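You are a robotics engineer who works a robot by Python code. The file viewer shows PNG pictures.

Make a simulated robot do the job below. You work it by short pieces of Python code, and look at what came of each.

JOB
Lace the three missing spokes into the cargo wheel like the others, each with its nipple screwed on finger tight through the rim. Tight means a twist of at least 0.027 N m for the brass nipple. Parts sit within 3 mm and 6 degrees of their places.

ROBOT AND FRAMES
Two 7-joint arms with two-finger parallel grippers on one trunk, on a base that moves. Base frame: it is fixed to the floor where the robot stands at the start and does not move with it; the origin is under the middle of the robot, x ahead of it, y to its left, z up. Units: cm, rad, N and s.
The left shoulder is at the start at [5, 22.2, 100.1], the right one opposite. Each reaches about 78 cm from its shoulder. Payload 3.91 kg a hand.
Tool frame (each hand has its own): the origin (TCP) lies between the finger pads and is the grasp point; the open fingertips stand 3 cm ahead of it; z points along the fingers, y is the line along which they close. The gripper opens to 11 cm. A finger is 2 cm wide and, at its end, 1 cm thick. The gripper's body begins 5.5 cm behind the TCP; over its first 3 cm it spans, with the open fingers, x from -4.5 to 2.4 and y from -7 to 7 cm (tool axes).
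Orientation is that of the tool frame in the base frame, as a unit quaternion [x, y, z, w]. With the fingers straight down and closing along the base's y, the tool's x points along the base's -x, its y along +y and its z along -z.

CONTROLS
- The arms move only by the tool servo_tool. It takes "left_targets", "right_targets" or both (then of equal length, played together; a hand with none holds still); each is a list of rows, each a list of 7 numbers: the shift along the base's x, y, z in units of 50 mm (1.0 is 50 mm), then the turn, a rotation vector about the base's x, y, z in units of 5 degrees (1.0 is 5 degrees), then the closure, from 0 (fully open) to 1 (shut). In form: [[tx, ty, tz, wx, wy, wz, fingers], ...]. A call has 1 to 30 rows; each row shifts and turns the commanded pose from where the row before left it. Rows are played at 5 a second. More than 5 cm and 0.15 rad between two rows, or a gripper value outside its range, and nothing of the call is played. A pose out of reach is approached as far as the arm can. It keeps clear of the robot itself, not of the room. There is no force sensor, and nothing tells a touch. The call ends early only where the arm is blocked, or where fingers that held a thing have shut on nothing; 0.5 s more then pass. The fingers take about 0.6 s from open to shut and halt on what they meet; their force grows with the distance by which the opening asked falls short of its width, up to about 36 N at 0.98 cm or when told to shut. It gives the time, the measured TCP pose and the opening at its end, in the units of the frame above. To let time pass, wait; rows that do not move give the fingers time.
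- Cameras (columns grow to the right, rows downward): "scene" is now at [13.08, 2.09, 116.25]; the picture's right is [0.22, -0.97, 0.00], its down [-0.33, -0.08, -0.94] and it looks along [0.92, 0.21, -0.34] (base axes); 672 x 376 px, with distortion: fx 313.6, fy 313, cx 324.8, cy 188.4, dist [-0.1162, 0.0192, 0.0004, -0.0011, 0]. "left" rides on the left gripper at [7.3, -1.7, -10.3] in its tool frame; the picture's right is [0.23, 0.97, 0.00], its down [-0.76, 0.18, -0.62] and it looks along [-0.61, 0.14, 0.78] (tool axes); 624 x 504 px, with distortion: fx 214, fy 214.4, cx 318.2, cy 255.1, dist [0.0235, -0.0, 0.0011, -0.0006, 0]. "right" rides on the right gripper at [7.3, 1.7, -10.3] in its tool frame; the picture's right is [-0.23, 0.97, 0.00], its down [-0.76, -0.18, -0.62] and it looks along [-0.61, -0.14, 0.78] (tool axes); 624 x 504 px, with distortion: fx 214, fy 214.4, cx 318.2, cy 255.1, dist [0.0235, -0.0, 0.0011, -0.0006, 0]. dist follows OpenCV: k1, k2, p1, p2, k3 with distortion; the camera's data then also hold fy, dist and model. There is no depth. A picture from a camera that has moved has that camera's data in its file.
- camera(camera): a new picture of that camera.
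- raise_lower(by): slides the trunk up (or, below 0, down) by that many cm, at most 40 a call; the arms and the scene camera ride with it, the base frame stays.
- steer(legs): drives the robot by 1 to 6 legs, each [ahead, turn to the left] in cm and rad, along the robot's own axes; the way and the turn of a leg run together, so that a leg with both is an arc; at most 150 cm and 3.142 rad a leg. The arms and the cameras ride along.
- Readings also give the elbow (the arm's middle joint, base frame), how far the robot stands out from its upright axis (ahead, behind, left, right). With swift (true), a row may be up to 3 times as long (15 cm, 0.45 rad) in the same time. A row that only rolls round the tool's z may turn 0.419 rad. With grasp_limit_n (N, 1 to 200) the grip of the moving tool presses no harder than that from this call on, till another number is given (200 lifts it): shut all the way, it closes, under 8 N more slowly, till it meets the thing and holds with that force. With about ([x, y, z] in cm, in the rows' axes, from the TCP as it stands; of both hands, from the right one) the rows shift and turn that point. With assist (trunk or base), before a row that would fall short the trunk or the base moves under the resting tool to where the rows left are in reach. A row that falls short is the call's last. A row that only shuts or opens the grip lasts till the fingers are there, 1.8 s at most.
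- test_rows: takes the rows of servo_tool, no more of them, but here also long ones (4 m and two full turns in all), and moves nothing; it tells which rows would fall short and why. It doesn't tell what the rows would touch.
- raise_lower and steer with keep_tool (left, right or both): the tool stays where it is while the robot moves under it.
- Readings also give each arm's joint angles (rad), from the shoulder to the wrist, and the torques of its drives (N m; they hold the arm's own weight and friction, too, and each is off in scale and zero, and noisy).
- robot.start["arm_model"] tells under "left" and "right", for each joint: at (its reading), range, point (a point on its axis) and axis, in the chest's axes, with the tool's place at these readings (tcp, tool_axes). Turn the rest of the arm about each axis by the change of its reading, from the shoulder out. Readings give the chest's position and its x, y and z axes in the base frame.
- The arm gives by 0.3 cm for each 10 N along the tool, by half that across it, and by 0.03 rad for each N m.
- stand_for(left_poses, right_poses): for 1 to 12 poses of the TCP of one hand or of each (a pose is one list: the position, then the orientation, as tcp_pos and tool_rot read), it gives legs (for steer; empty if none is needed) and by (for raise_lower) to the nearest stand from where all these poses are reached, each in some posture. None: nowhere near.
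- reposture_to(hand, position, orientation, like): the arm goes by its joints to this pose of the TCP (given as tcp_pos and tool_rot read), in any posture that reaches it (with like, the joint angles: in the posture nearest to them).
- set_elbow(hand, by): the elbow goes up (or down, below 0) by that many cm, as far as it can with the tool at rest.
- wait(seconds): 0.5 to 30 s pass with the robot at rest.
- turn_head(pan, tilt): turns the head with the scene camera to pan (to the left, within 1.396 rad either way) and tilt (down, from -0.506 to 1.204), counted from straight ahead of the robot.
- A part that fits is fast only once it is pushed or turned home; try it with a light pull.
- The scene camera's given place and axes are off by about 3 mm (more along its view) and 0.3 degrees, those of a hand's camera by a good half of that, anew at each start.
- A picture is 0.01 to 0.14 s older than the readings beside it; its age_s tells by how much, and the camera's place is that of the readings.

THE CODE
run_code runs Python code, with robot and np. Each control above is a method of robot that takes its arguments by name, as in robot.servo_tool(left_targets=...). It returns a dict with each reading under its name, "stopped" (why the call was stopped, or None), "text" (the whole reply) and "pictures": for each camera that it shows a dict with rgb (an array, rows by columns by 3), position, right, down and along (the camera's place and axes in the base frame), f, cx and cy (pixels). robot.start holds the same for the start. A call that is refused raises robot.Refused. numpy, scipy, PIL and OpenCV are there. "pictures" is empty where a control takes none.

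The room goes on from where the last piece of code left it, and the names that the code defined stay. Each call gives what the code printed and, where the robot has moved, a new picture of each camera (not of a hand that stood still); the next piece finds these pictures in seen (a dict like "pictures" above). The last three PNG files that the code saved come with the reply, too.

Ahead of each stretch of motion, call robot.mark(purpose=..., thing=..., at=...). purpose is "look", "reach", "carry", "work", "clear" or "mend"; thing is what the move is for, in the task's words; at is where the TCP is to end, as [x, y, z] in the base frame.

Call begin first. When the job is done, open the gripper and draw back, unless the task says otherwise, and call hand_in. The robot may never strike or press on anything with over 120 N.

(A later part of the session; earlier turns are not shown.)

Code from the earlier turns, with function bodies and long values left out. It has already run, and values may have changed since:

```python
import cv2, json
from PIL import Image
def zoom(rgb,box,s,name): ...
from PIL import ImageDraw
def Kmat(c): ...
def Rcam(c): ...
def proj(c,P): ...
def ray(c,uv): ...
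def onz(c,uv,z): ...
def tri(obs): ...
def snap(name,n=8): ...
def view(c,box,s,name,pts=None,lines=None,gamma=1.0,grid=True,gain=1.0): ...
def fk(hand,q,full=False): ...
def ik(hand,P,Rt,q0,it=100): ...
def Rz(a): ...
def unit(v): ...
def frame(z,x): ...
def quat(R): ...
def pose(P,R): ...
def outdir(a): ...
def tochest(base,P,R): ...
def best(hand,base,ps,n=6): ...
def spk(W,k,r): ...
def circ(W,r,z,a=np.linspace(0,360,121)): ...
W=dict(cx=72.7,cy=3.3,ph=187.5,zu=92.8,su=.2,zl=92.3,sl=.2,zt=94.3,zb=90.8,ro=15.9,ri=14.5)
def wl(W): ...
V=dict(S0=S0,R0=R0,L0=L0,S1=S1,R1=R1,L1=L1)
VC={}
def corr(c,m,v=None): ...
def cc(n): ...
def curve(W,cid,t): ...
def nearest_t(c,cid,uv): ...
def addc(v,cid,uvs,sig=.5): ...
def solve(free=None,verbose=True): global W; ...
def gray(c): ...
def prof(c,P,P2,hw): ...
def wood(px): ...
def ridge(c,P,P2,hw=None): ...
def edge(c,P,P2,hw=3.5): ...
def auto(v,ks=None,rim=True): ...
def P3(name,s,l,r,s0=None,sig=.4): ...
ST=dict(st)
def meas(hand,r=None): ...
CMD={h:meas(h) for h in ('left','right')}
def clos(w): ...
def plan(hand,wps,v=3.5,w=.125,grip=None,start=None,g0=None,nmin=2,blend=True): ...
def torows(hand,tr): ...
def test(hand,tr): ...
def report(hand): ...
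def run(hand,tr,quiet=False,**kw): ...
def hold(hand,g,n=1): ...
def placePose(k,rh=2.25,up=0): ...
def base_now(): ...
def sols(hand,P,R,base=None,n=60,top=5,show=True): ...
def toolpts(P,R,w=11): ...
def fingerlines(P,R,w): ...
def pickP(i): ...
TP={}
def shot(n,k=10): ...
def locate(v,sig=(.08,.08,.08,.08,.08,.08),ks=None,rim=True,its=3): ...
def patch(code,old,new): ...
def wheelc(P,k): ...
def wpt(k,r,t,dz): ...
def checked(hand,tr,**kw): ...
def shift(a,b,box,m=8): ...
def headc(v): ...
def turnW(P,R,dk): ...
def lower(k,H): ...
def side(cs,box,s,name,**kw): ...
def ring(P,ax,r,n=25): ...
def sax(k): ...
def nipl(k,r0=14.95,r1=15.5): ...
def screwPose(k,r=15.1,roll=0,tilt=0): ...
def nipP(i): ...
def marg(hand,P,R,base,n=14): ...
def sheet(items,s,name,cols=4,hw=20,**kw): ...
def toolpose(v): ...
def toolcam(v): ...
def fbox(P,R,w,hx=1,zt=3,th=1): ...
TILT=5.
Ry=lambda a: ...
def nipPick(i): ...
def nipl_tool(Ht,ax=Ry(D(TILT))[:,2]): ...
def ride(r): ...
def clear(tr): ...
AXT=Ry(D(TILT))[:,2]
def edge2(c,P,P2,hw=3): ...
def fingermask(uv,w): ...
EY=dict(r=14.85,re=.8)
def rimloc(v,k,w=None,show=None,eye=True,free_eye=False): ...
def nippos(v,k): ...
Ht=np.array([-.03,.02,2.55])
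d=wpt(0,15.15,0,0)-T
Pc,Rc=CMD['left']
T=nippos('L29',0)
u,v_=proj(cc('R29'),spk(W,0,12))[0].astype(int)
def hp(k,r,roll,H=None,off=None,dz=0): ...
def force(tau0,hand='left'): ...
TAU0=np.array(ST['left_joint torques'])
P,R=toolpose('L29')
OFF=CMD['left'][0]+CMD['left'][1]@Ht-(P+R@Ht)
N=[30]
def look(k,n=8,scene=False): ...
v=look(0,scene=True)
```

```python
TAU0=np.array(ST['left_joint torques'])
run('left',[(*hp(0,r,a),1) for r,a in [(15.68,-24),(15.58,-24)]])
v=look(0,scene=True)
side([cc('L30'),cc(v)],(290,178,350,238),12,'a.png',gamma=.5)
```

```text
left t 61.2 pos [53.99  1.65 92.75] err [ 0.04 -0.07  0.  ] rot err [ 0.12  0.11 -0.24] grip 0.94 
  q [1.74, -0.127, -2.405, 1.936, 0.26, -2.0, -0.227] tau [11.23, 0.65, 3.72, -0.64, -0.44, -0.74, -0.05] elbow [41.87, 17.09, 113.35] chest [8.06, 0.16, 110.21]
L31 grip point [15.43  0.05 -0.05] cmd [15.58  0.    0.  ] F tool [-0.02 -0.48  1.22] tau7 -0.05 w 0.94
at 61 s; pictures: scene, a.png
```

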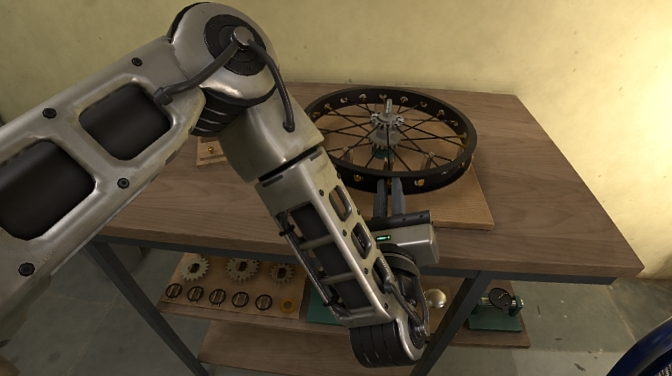

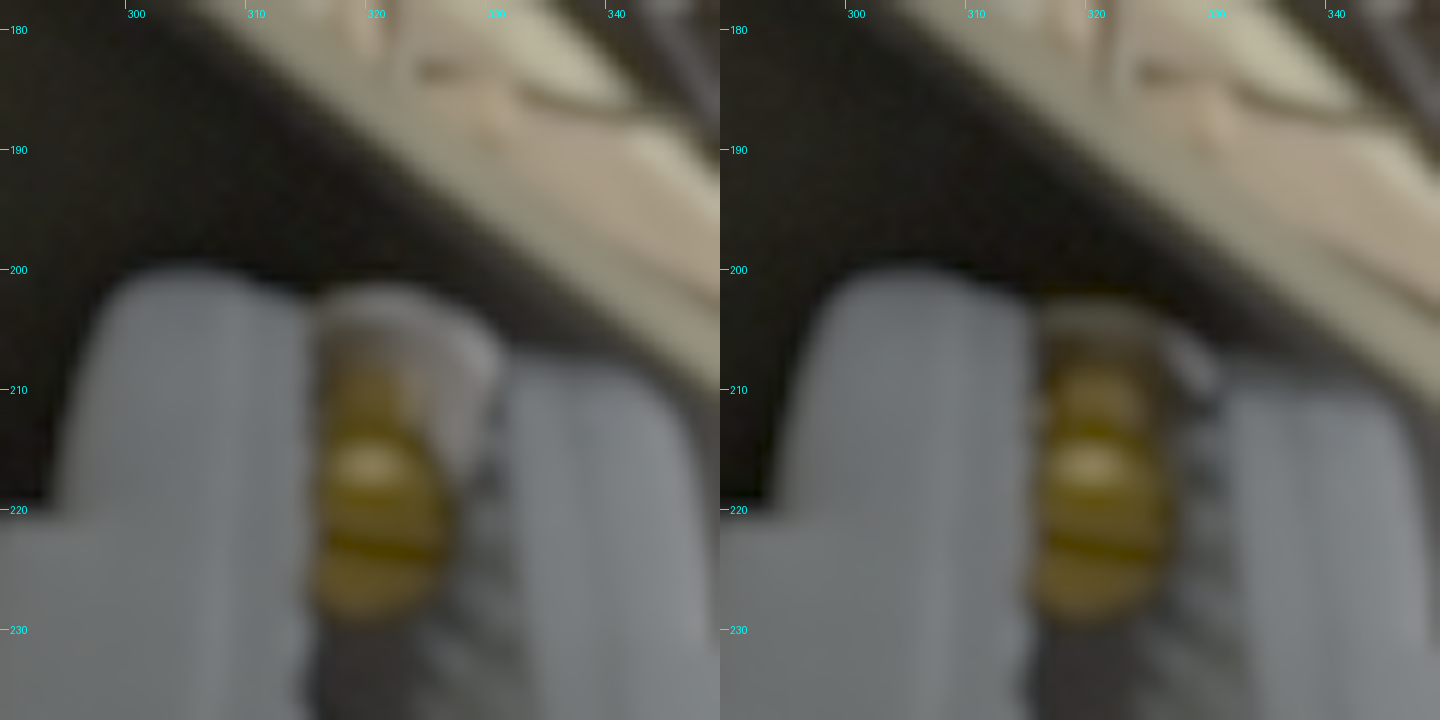

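```python
run('left',[(*hp(0,r,a),1) for r,a in [(15.5,-24),(15.43,-24)]])
v=look(0,scene=True);shot('R32')
side([cc('L31'),cc(v)],(290,178,350,238),12,'a.png',gamma=.5)
side([cc('S30'),cc('S32')],(360,100,425,205),8,'b.png',gamma=.6)
side([cc('R29'),cc('R32')],(u-30,v_-35,u+30,v_+35),10,'c.png',gamma=.6)
```

```text
left t 61.9 pos [54.21  1.64 92.93] err [ 0.11 -0.1   0.16] rot err [ 0.12  0.11 -0.24] grip 0.94 
  q [1.742, -0.124, -2.405, 1.936, 0.26, -1.997, -0.229] tau [11.5, 1.34, 3.81, -0.23, -0.48, -0.72, -0.04] elbow [42.31, 17.06, 113.43] chest [8.07, 0.15, 110.21]
L32 grip point [15.3   0.08  0.02] cmd [15.43 -0.    0.  ] F tool [-0.14 -0.43  1.61] tau7 -0.04 w 0.94
R32 cam in tool [  7.21   1.52 -10.44]
at 62 s; pictures: scene, a.png, b.png, c.png
```

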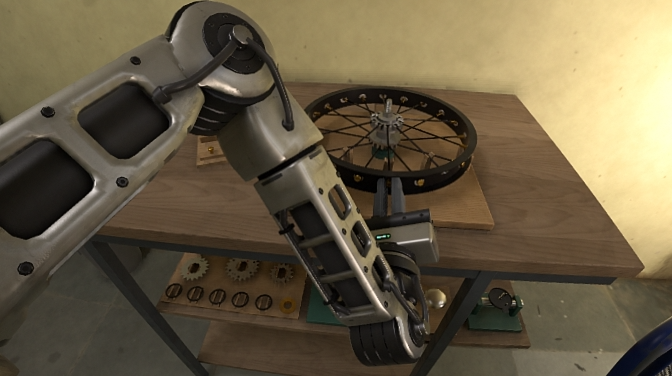

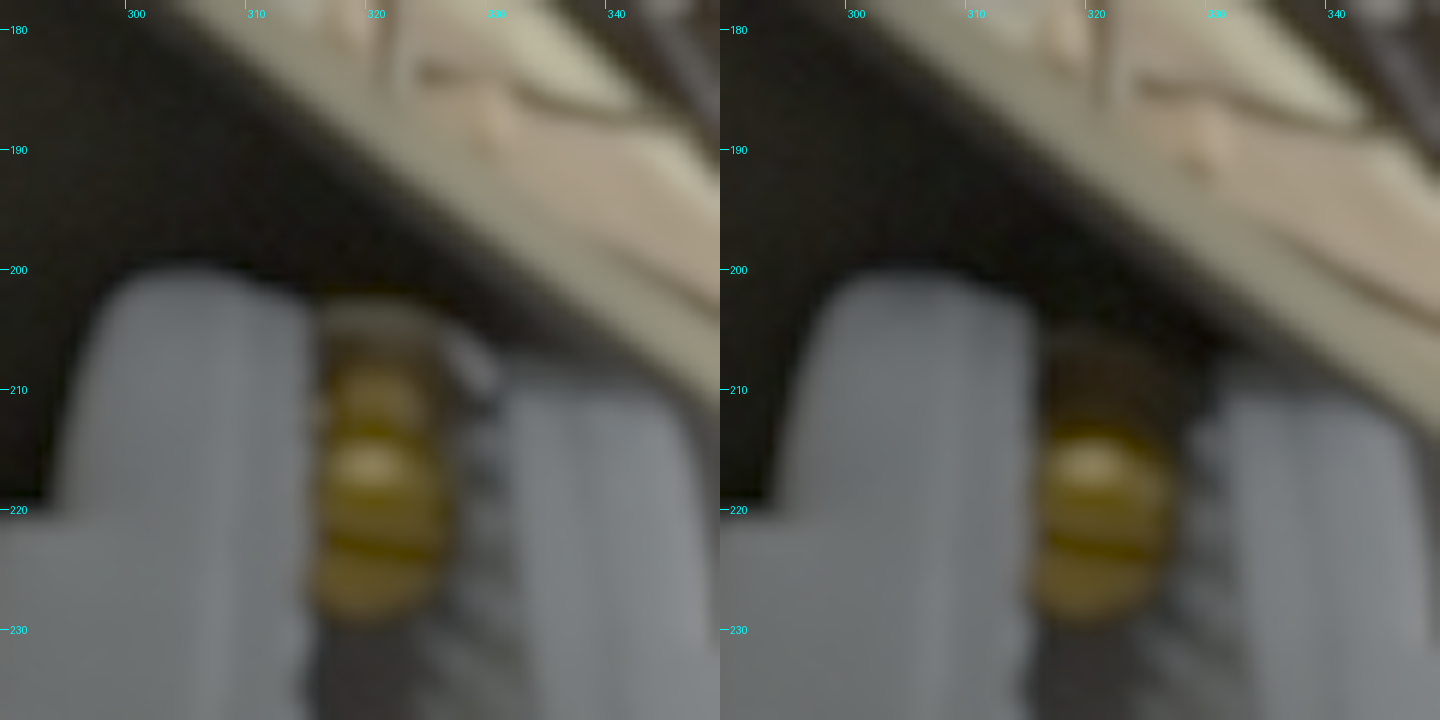

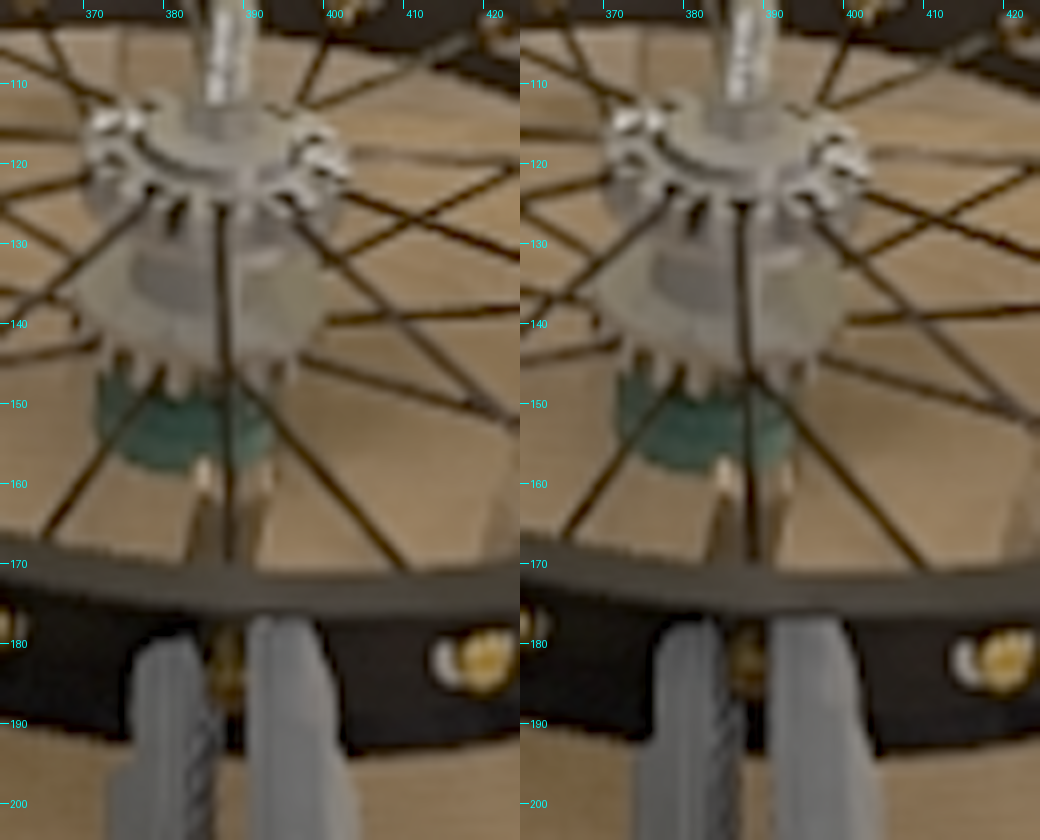

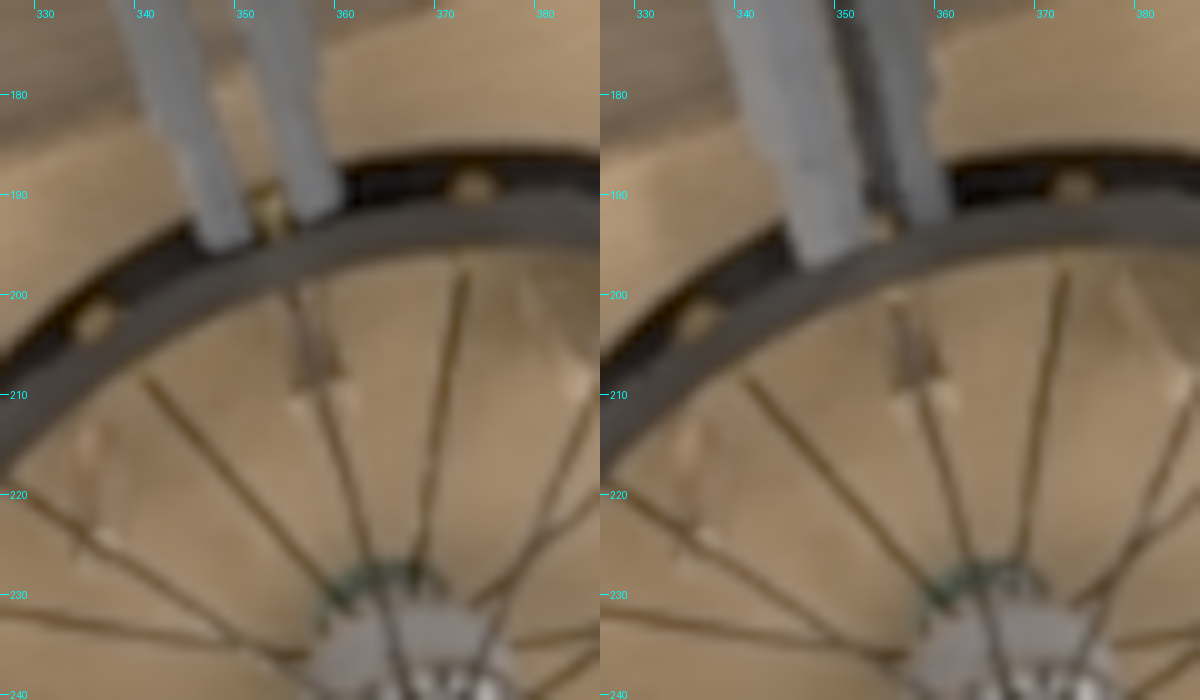

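```python
side([cc(v) for v in ('L28','L29','L30','L32')],(300,135,345,200),8,'a.png',gamma=.6,pts=spk(W,0,[2.4,5,8,11]))
side([cc(v) for v in ('S28','S29','S30','S31','S32') if v in V],(377,115,397,135),18,'b.png',gamma=.7)
side([cc(v) for v in ('R26','R29','R32')],(352,225,380,250),16,'c.png',gamma=.8)
```

```text
at 62 s; pictures: a.png, b.png, c.png
```

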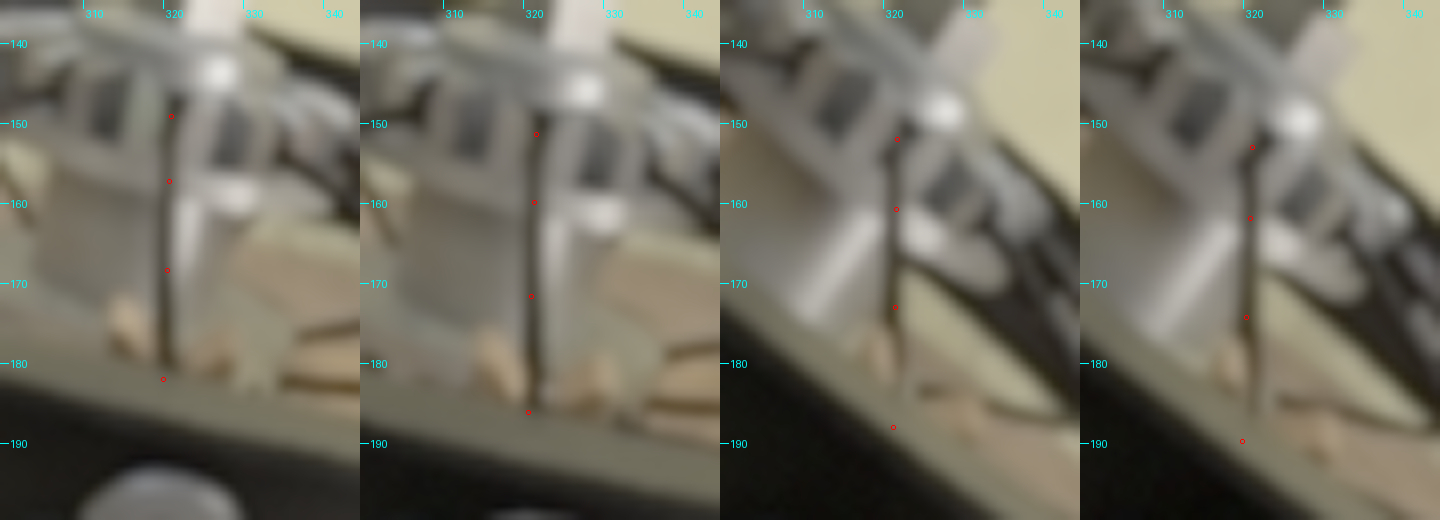

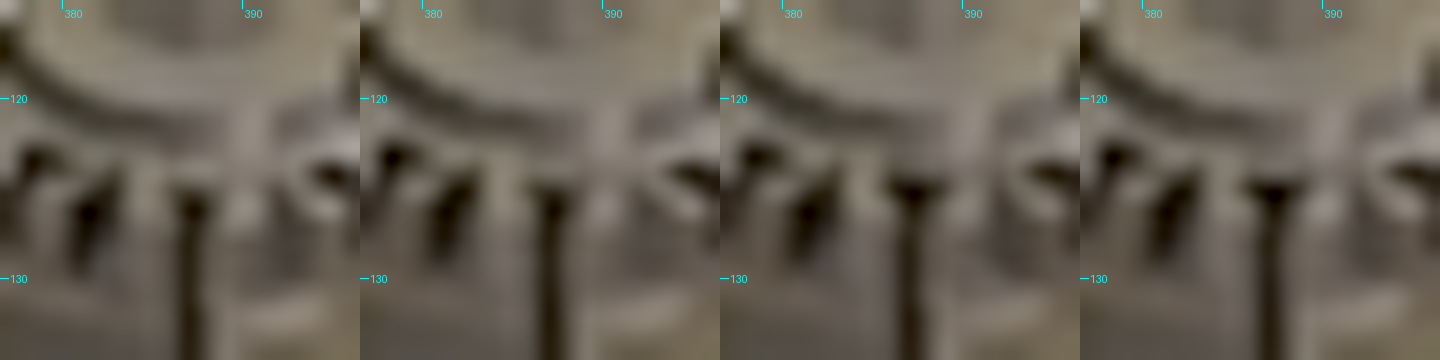

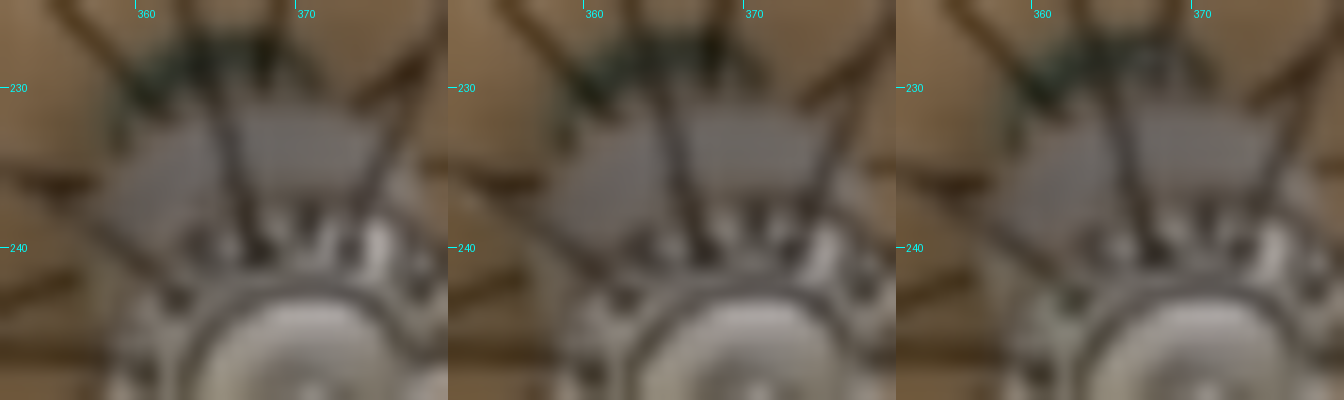

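```python
tk=lambda k:np.cross([0,0,1],outdir(W['ph']+18*k))
OFF=OFF-.05*tk(0)
robot.mark(purpose='work',thing='first nipple, screwing it on',at=hp(0,15.33,24)[0].tolist())
run('left',[(*hp(0,r,a),1) for r,a in zip([15.37,15.33,15.33,15.33,15.33,15.33],[-16,-8,0,8,16,24])])
v=look(0,scene=True)
side([cc('L32'),cc(v)],(290,178,350,238),12,'a.png',gamma=.5)
```

```text
left t 63.7 pos [54.07  1.57 92.85] err [-0.14 -0.03  0.05] rot err [-0.02  0.06  0.13] grip 0.94 
  q [1.775, -0.208, -2.424, 1.883, 0.419, -2.004, -0.986] tau [11.66, 1.85, 2.87, -0.6, -0.57, -0.78, 0.09] elbow [41.65, 14.79, 114.54] chest [8.09, -0.0, 110.1]
L33 grip point [15.28  0.02  0.04] cmd [15.33  0.    0.  ] F tool [-0.4   0.02 -0.14] tau7 0.09 w 0.94
at 64 s; pictures: scene, left, a.png
```

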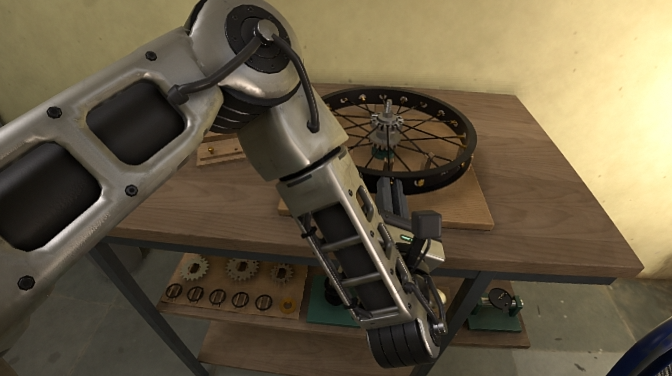

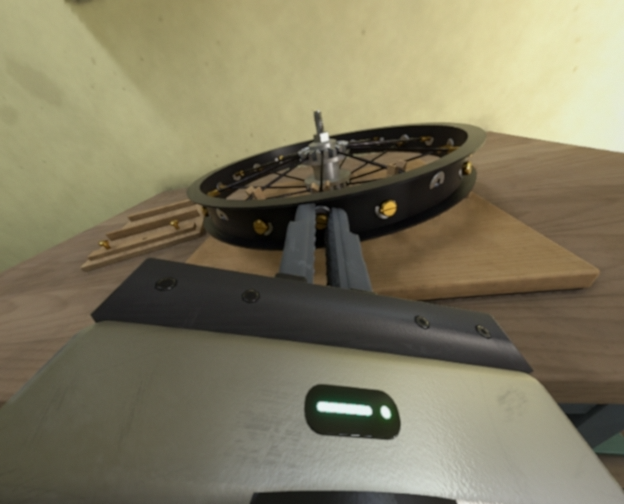

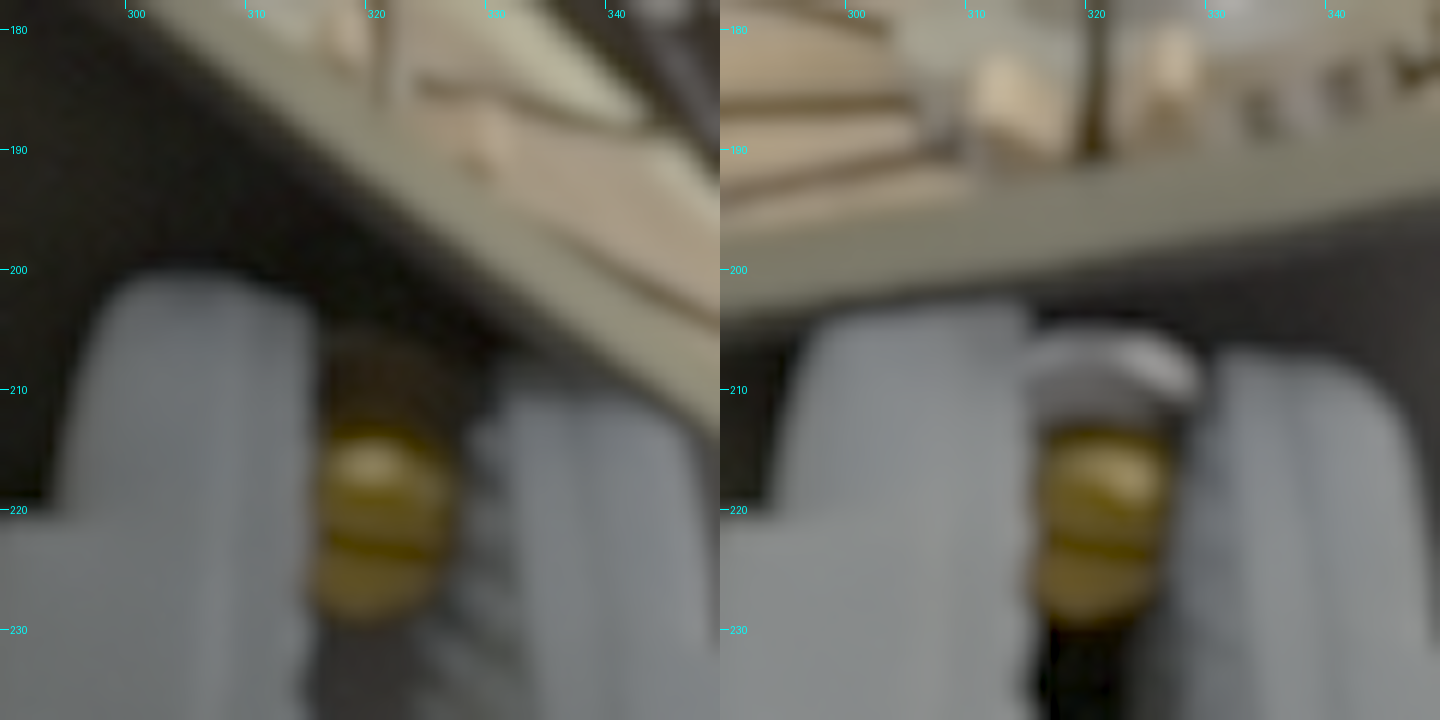

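```python
GO=clos(1.5)
def back(k,r,a0=24,a1=-24):
    run('left',hold('left',GO)+[(*hp(k,r,a),GO) for a in np.linspace(a0,a1,7)[1:]],quiet=True)
back(0,15.6)
v=look(0,scene=True);shot('R34')
TAU0=np.array(ST['left_joint torques'])
def nl(k,r): return [ring(spk(W,k,r+d)[0],sax(k),.55) for d in (-.21,.21)]
view(cc(v),(295,190,345,240),14,'a.png',gamma=.5,pts=spk(W,0,[15.34,15.5,15.66]))
view(cc(v),(295,190,345,240),14,'b.png',gamma=.5,lines=nl(0,15.29))
```

```text
L34 grip point [15.48 -0.12 -0.06] cmd [15.6 -0.   0. ] F tool [ 1.62 -0.83  0.77] tau7 0.04 w 1.49
R34 cam in tool [  7.2    1.53 -10.43]
at 66 s; pictures: scene, left, a.png, b.png
```

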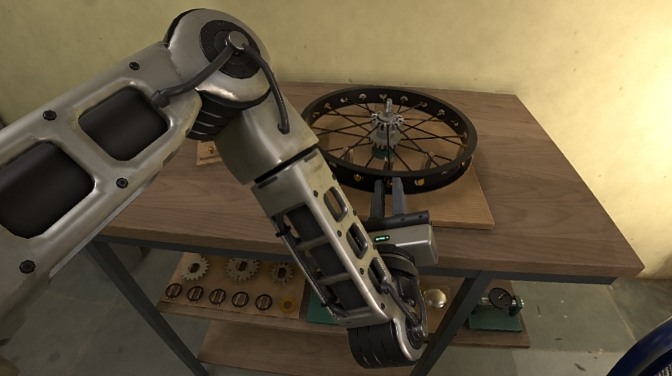

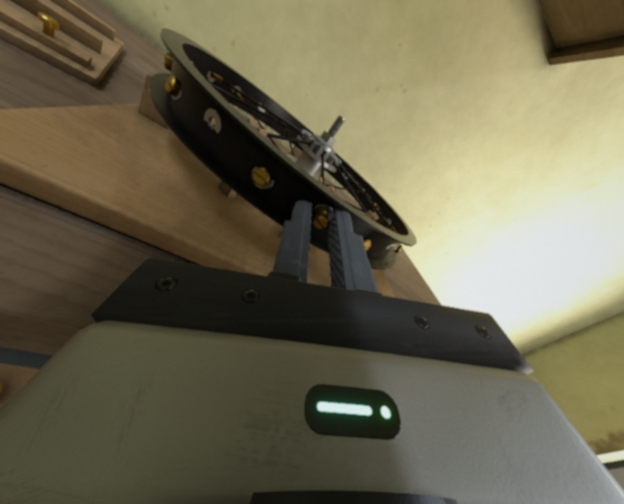

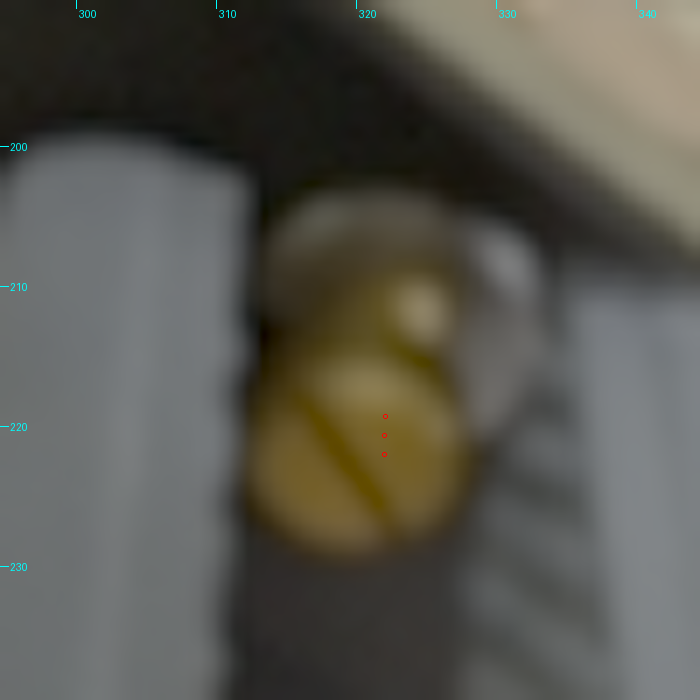

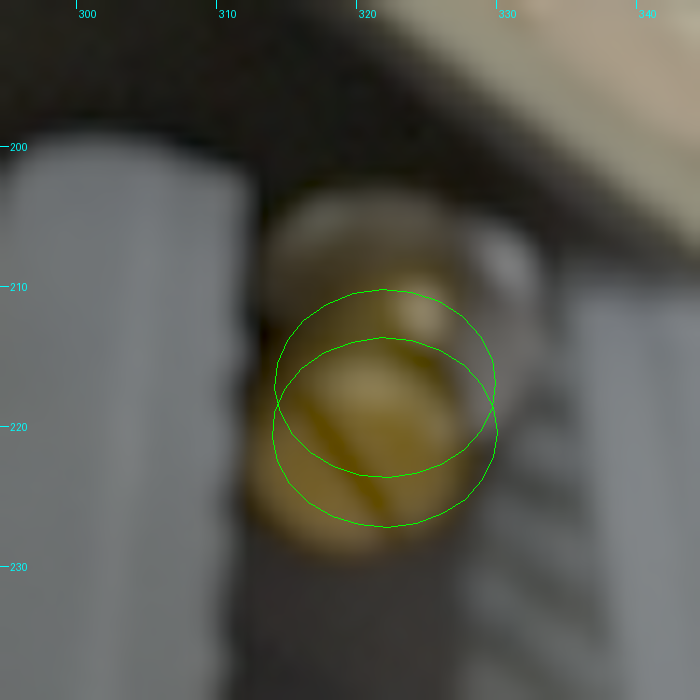

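```python
V['L34']=dict(V['L34'],**{k:x for k,x in snap('left',40).items() if k in('rgb','rgbf')})
side([cc('L22'),cc('L33'),cc('L34')],(305,200,335,235),16,'a.png',gamma=.8,gain=2.2)
side([cc(v) for v in ('R29','R32','R34')],(345,185,370,212),19,'b.png',gamma=.8,gain=1.5)
side([cc(v) for v in ('S32','S33','S34')],(375,155,402,195),17,'c.png',gamma=.8,gain=2)
for v,k,uv in [('L5',6,(460+312/6-.4,30+700/6-.4)),('L5',19,(70+682/6-.4,80+598/6-.4)),('L5',8,(460+605/6-.4,30+236/6-.4))]: print(nearest_t(cc(v),('s',k),uv))
print('spoke tip',nearest_t(cc('L21'),('s',2),(260+1030/4-.4,100+447/4-.4)))
```

```text
[12.3]
[13.25]
[13.25]
spoke tip [14.15]
at 66 s; pictures: a.png, b.png, c.png
```

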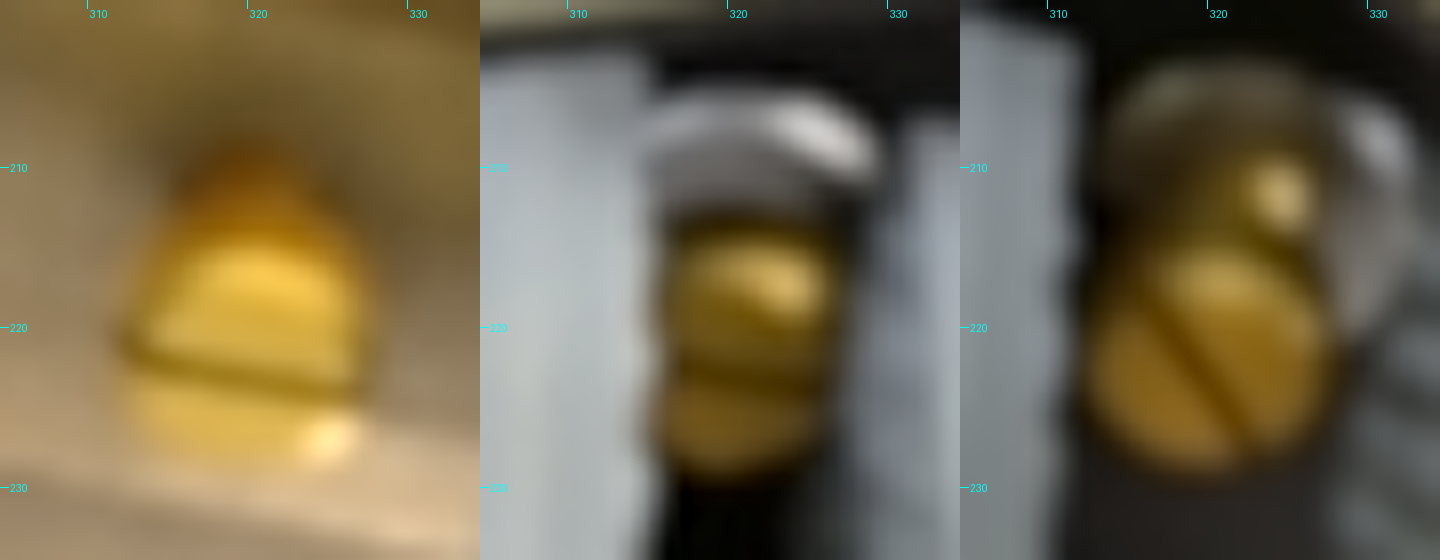

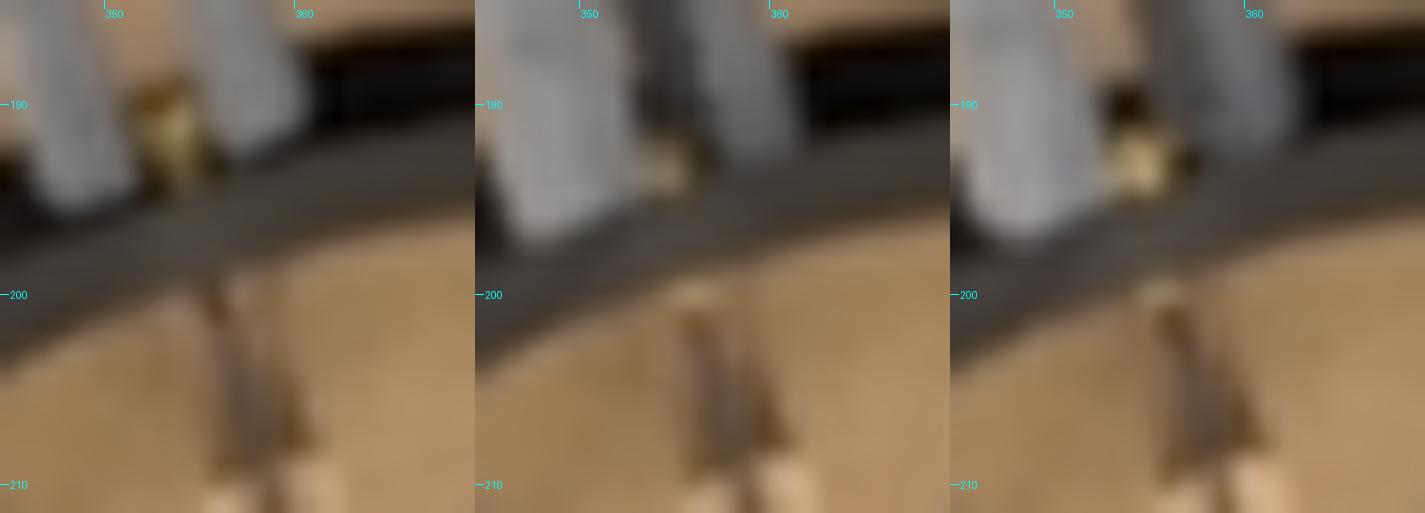

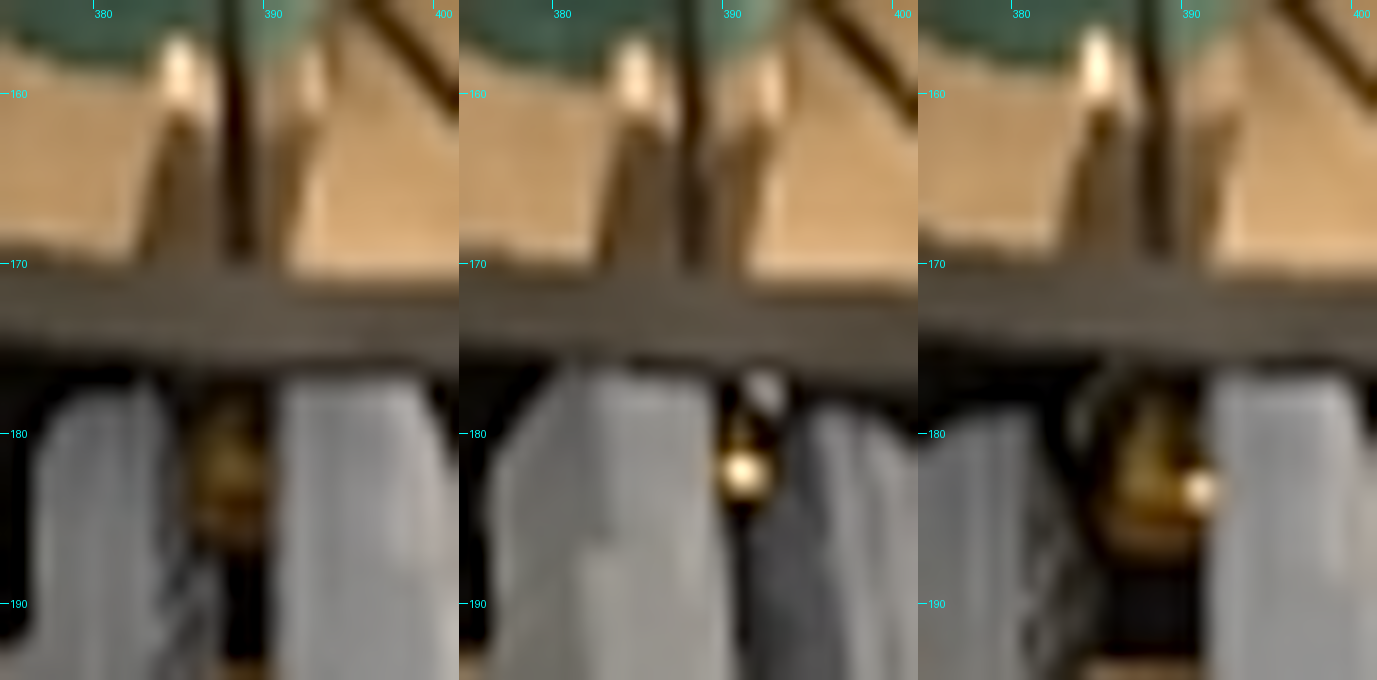

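```python
run('left',hold('left',1.0),grasp_limit_n=9,quiet=True)
v1=look(0)
TAU0=np.array(ST['left_joint torques'])
OFF=OFF+.05*tk(0)+[0,0,.03]
run('left',[(*hp(0,r,-24),1) for r in (15.48,15.38)])
v2=look(0,scene=True)
side([cc('L34'),cc(v1),cc(v2)],(305,200,335,235),16,'a.png',gamma=.8,gain=2.2)
```

```text
L35 grip point [15.54 -0.06 -0.05] cmd [15.6 -0.   0. ] F tool [-1.85  1.05  1.81] tau7 0.01 w 1.02
left t 67.4 pos [54.    1.76 92.77] err [-0.14  0.01 -0.03] rot err [ 0.05 -0.19 -0.1 ] grip 1.02 
  q [1.723, -0.105, -2.393, 1.937, 0.225, -2.007, -0.253] tau [11.43, 1.77, 3.4, -1.0, -0.31, -0.52, -0.03] elbow [42.35, 17.61, 112.93] chest [8.06, 0.03, 109.93]
L36 grip point [15.33 -0.04 -0.03] cmd [15.38 -0.    0.  ] F tool [ 1.27 -0.14 -4.01] tau7 -0.03 w 1.02
at 67 s; pictures: scene, left, a.png
```

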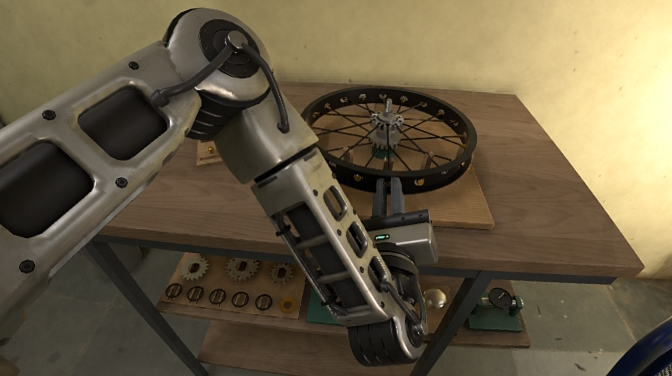

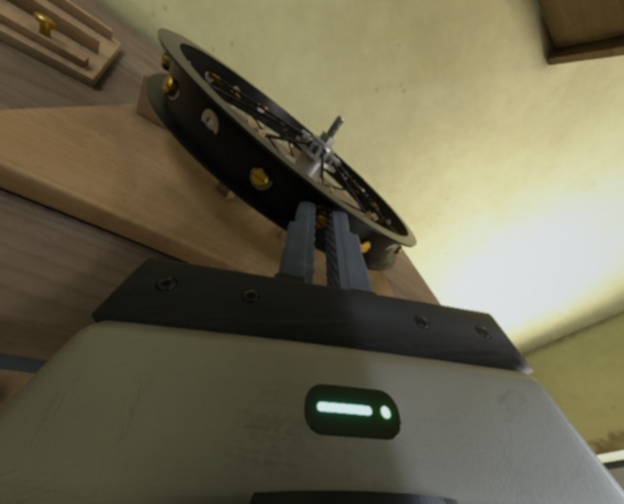

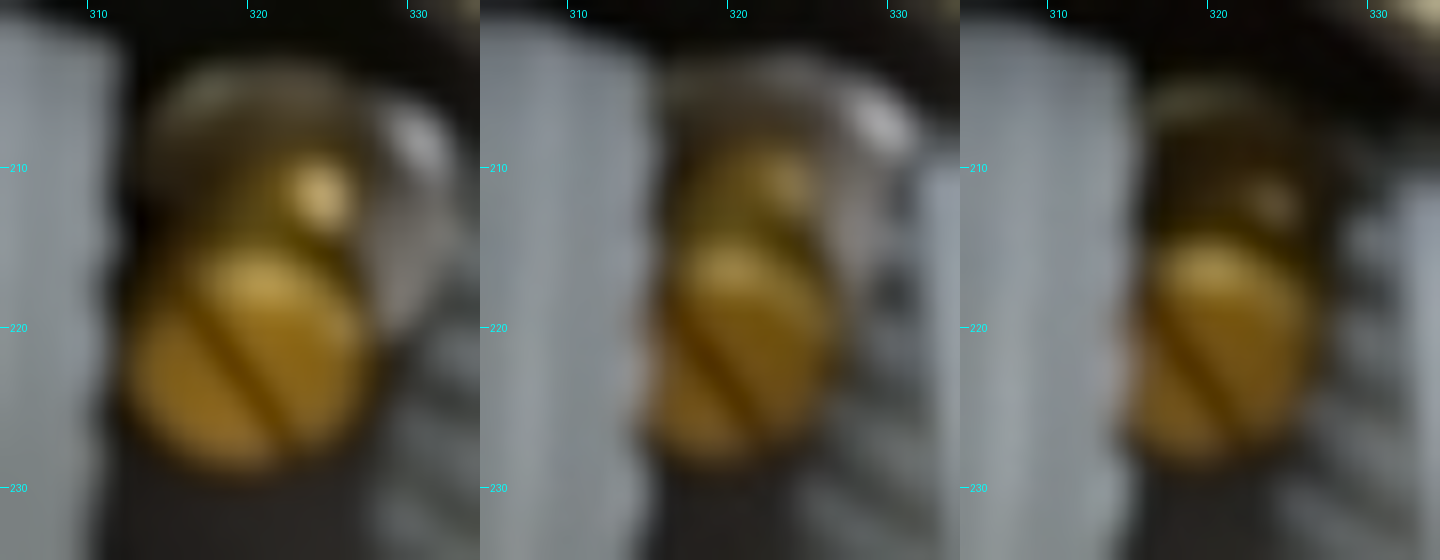

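```python
Rr=frame([.12,.17,-1],[0,1,0]);camr=np.array([62.5,6,113.5]);Pr=camr-Rr@np.array([7.3,1.7,-10.3]);print(Pr,Pr+3*Rr[:,2])
CMD['right']=meas('right')
trr=plan('right',[(Pr+[-3,-1,8],Rr),(Pr,Rr)],v=3)
r=test('right',trr);print(len(trr));print((Pr+np.array([[x,y,3] for x in(-1,1) for y in (-6.5,6.5)])@Rr.T))
```

```text
[ 62.17   0.52 102.01] [62.52  1.02 99.07]
TEST every row is in reach
17
[[ 56.09   0.03  98.13]
 [ 68.99   0.03  99.68]
 [ 56.05   2.    98.46]
 [ 68.95   2.   100.01]]
at 67 s; pictures: scene
```

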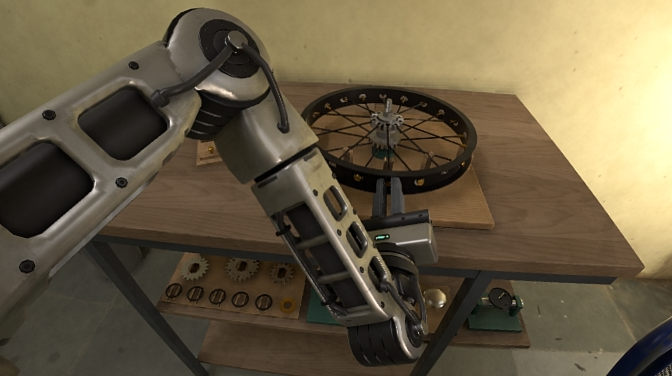

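```python
Pr=Pr+[0,0,.7]
robot.mark(purpose='look',thing='nipple and spoke end inside the rim',at=Pr.tolist())
run('right',plan('right',[(Pr+[-3,-1,9],Rr),(Pr,Rr)],v=2.8))
report('left')
v=look(0,scene=True);shot('R37',16);c=locate('R37',its=4)
view(c,(150,0,560,300),3.4,'a.png',gamma=.7)
def strip(v,k,r0,r1,hw=1.,s=90,gamma=.7):
    c=cc(v);rr=np.arange(r0,r1,1/s);tt=np.arange(-hw,hw,1/s)
    P=spk(W,k,rr)[None]+tt[:,None,None]*tk(k);uv=proj(c,P.reshape(-1,3)).reshape(len(tt),len(rr),2).astype(np.float32)
    a=cv2.remap(c['rgbf'].astype(np.float32),uv[...,0],uv[...,1],cv2.INTER_CUBIC)
    im=Image.fromarray((255*np.clip(a/255,0,1)**gamma).astype(np.uint8));d=ImageDraw.Draw(im)
    for r in np.arange(np.ceil(r0*4)/4,r1,.25):
        X=(r-r0)*s;d.line([(X,0),(X,14 if r%1==0 else 6)],fill=(0,255,255))
        if r%1==0:d.text((X+2,12),'%d'%r,fill=(0,255,255))
    d.text((2,len(tt)-12),'%s k%d'%(v,k),fill=(255,255,0));return np.array(im),a,rr
def strips(items,name):
    Image.fromarray(np.vstack([np.hstack([strip(v,k,1.5,4)[0],strip(v,k,9.5,17)[0]]) for v,k in items])).save(name)
strips([('R37',0),('R37',19),('R37',16),('R37',18),('R37',2)],'b.png')
```

```text
right t 71.6 pos [ 62.1    0.66 102.93] err [-0.07  0.14  0.22] rot err [ 0.08 -0.08  0.16] grip 10.99 
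  q [2.091, 0.075, -2.096, 1.096, 2.279, -1.232, 2.382] tau [14.12, 2.16, 4.46, -3.11, -0.05, 0.14, 0.04] elbow [39.43, -22.84, 123.8] chest [8.07, 0.03, 109.94]
left t 71.6 pos [54.14  1.75 92.92] err [-0.    0.    0.12] rot err [ 0.06 -0.23 -0.26] grip 1.02 
  q [1.724, -0.105, -2.393, 1.936, 0.225, -2.004, -0.253] tau [10.64, 1.15, 3.31, -0.4, -0.34, -0.61, 0.06] elbow [42.41, 17.48, 112.89] chest [8.07, 0.03, 109.94]
L37 grip point [15.27 -0.01 -0.01] cmd [15.38 -0.    0.  ] F tool [ 0.99  0.01 -1.3 ] tau7 0.06 w 1.02
R37 cam in tool [  6.94   1.72 -10.23]
R37 195 med 0.09 [-0.15 -0.07 -0.02  0.09 -0.18 -0.1 ] sd [0.02 0.02 0.02 0.05 0.04 0.03]
at 72 s; pictures: scene, right, a.png, b.png
```

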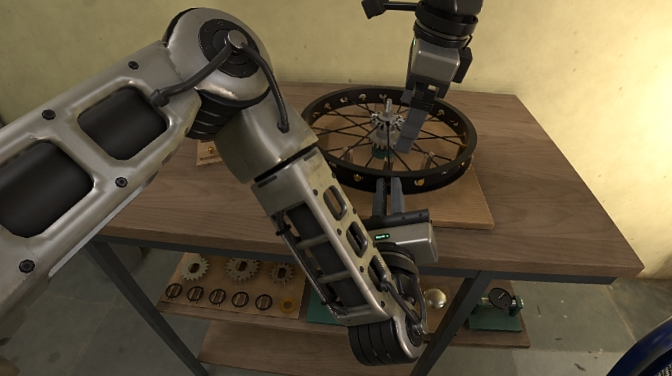

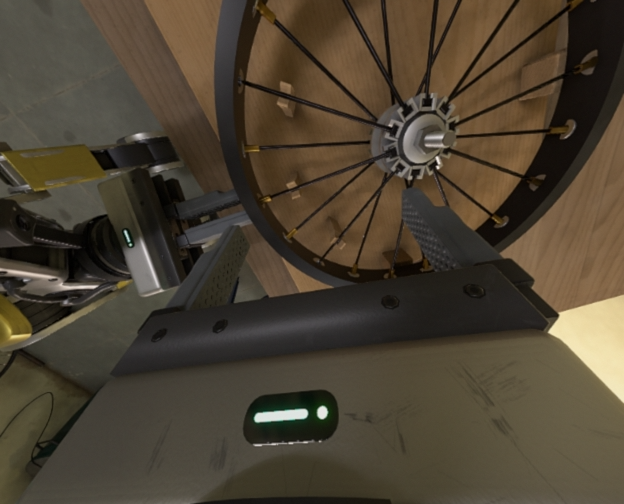

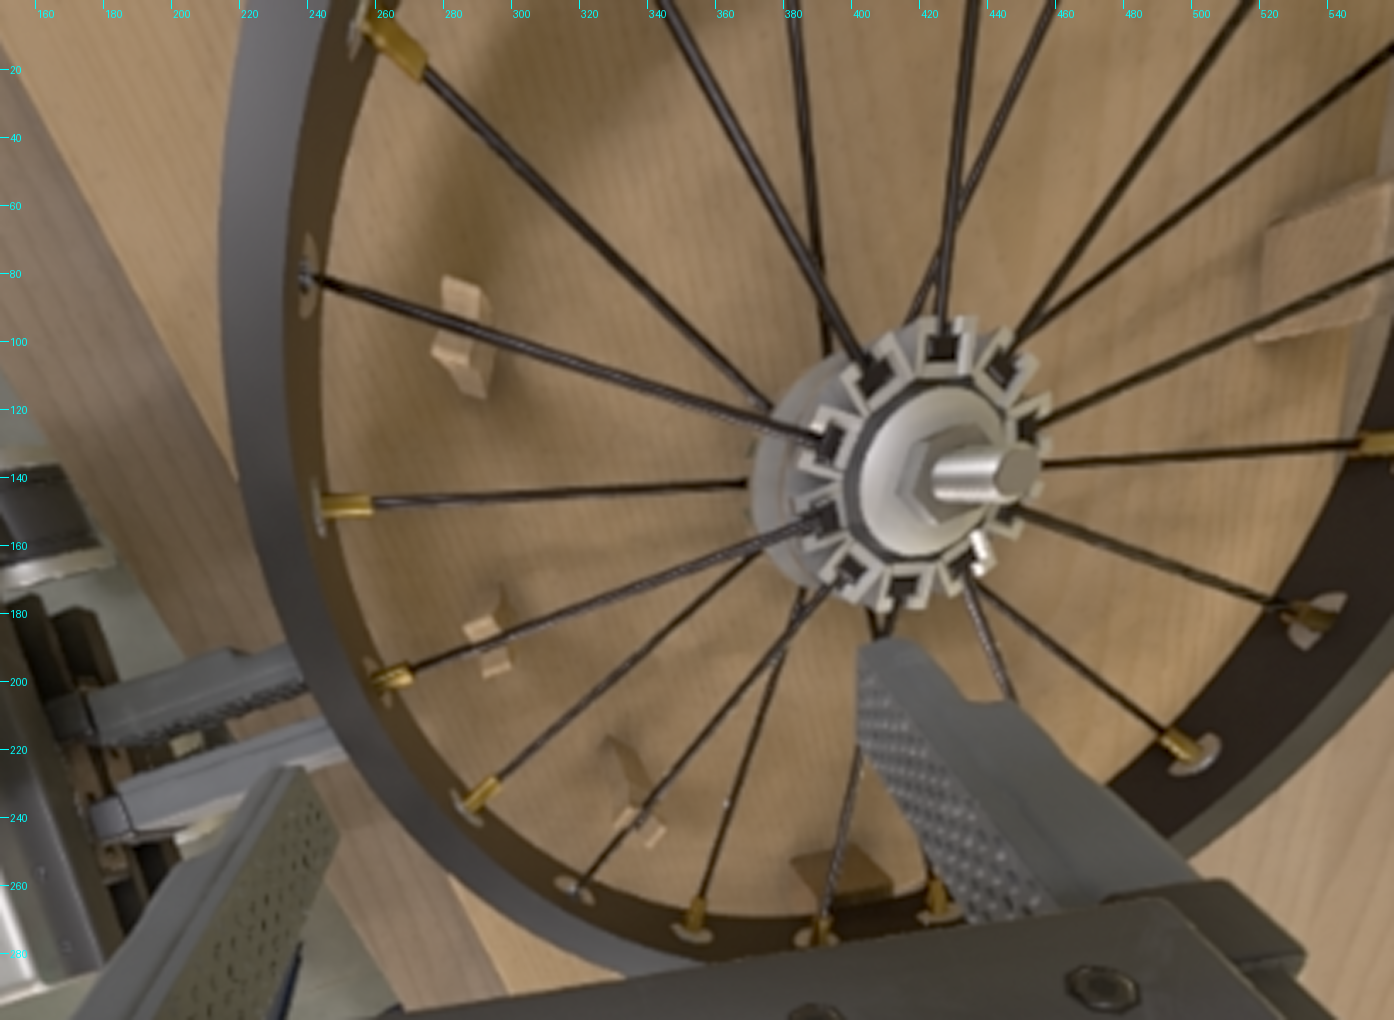

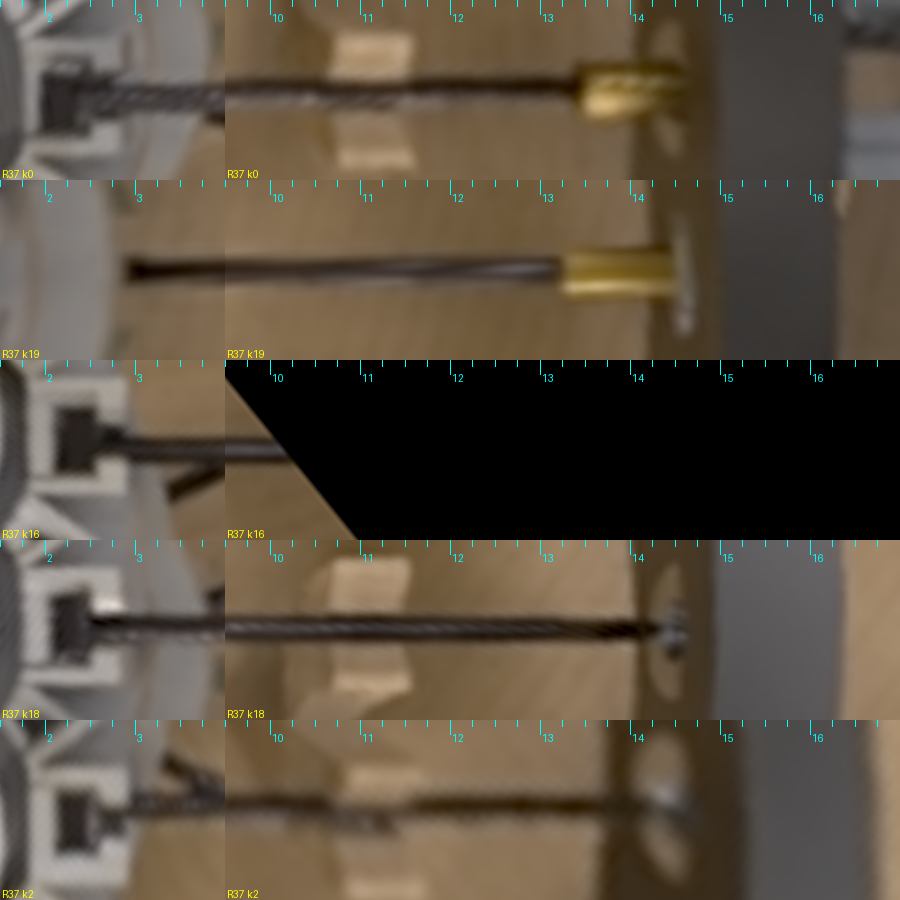

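```python
def nipend(v,k):
    _,a,rr=strip(v,k,12.7,14.1,hw=.2,s=100);y=(a[...,0]+a[...,1]-2*a[...,2])/(a.sum(2)+15);y=y.mean(0)
    lo=np.median(y[:25]);hi=np.median(y[-30:]);return rr[-1]-np.clip((y-lo)/(hi-lo),0,1)[20:].sum()/100
def headr(v,k):
    _,a,rr=strip(v,k,1.75,2.75,hw=.3,s=100);g=a.mean(2);g=np.r_[g[5:15],g[-15:-5]].mean(0);w=np.clip(np.percentile(g,70)*.8-g,0,None);return w@rr/w.sum()
LASTR=['R37']
def lookR(k,n=10):
    v='R%d'%N[0];N[0]+=1;V[v]=snap('right',n)
    for key in ('position','right','down','along'): V[v][key]=V[LASTR[0]][key]
    VC[v]=VC[LASTR[0]].copy()
    import io,contextlib
    with contextlib.redirect_stdout(io.StringIO()): locate(v,sig=(.3,.3,.3,.3,.3,.3))
    LASTR[0]=v;print(v,'nipple end %.3f head %.3f'%(nipend(v,k),headr(v,k)));return v
print([round(nipend('R37',k),3) for k in (0,19,1,17)],[round(headr('R37',k),3) for k in (0,18,16,2)])
def stroke(k,r,a0=-24,a1=24,**kw):
    run('left',[(*hp(k,r,a),1) for a in np.linspace(a0,a1,7)[1:]],quiet=True,**kw)
robot.mark(purpose='work',thing='first nipple, screwing it on',at=hp(0,15.35,24)[0].tolist())
stroke(0,15.35)
v1=look(0);r1=lookR(0)
back(0,15.52)
v2=look(0);r2=lookR(0)
side([cc('L37'),cc(v1),cc(v2)],(305,200,335,235),16,'a.png',gamma=.8,gain=2.2)
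strips([('R37',0),(r1,0),(r2,0)],'b.png')
```

```text
[np.float64(13.27), np.float64(13.239), np.float64(13.27), np.float64(13.296)] [np.float64(2.169), np.float64(2.291), np.float64(2.318), np.float64(2.261)]
L38 grip point [15.28  0.01  0.05] cmd [15.35 -0.    0.  ] F tool [ 0.13  0.31 -2.08] tau7 0.01 w 1.02
R39 nipple end 13.241 head 2.229
L40 grip point [15.41 -0.11 -0.  ] cmd [15.52  0.    0.  ] F tool [-0.38 -1.3  -1.21] tau7 -0.04 w 1.49
R41 nipple end 13.236 head 2.247
at 75 s; pictures: scene, left, a.png, b.png
```

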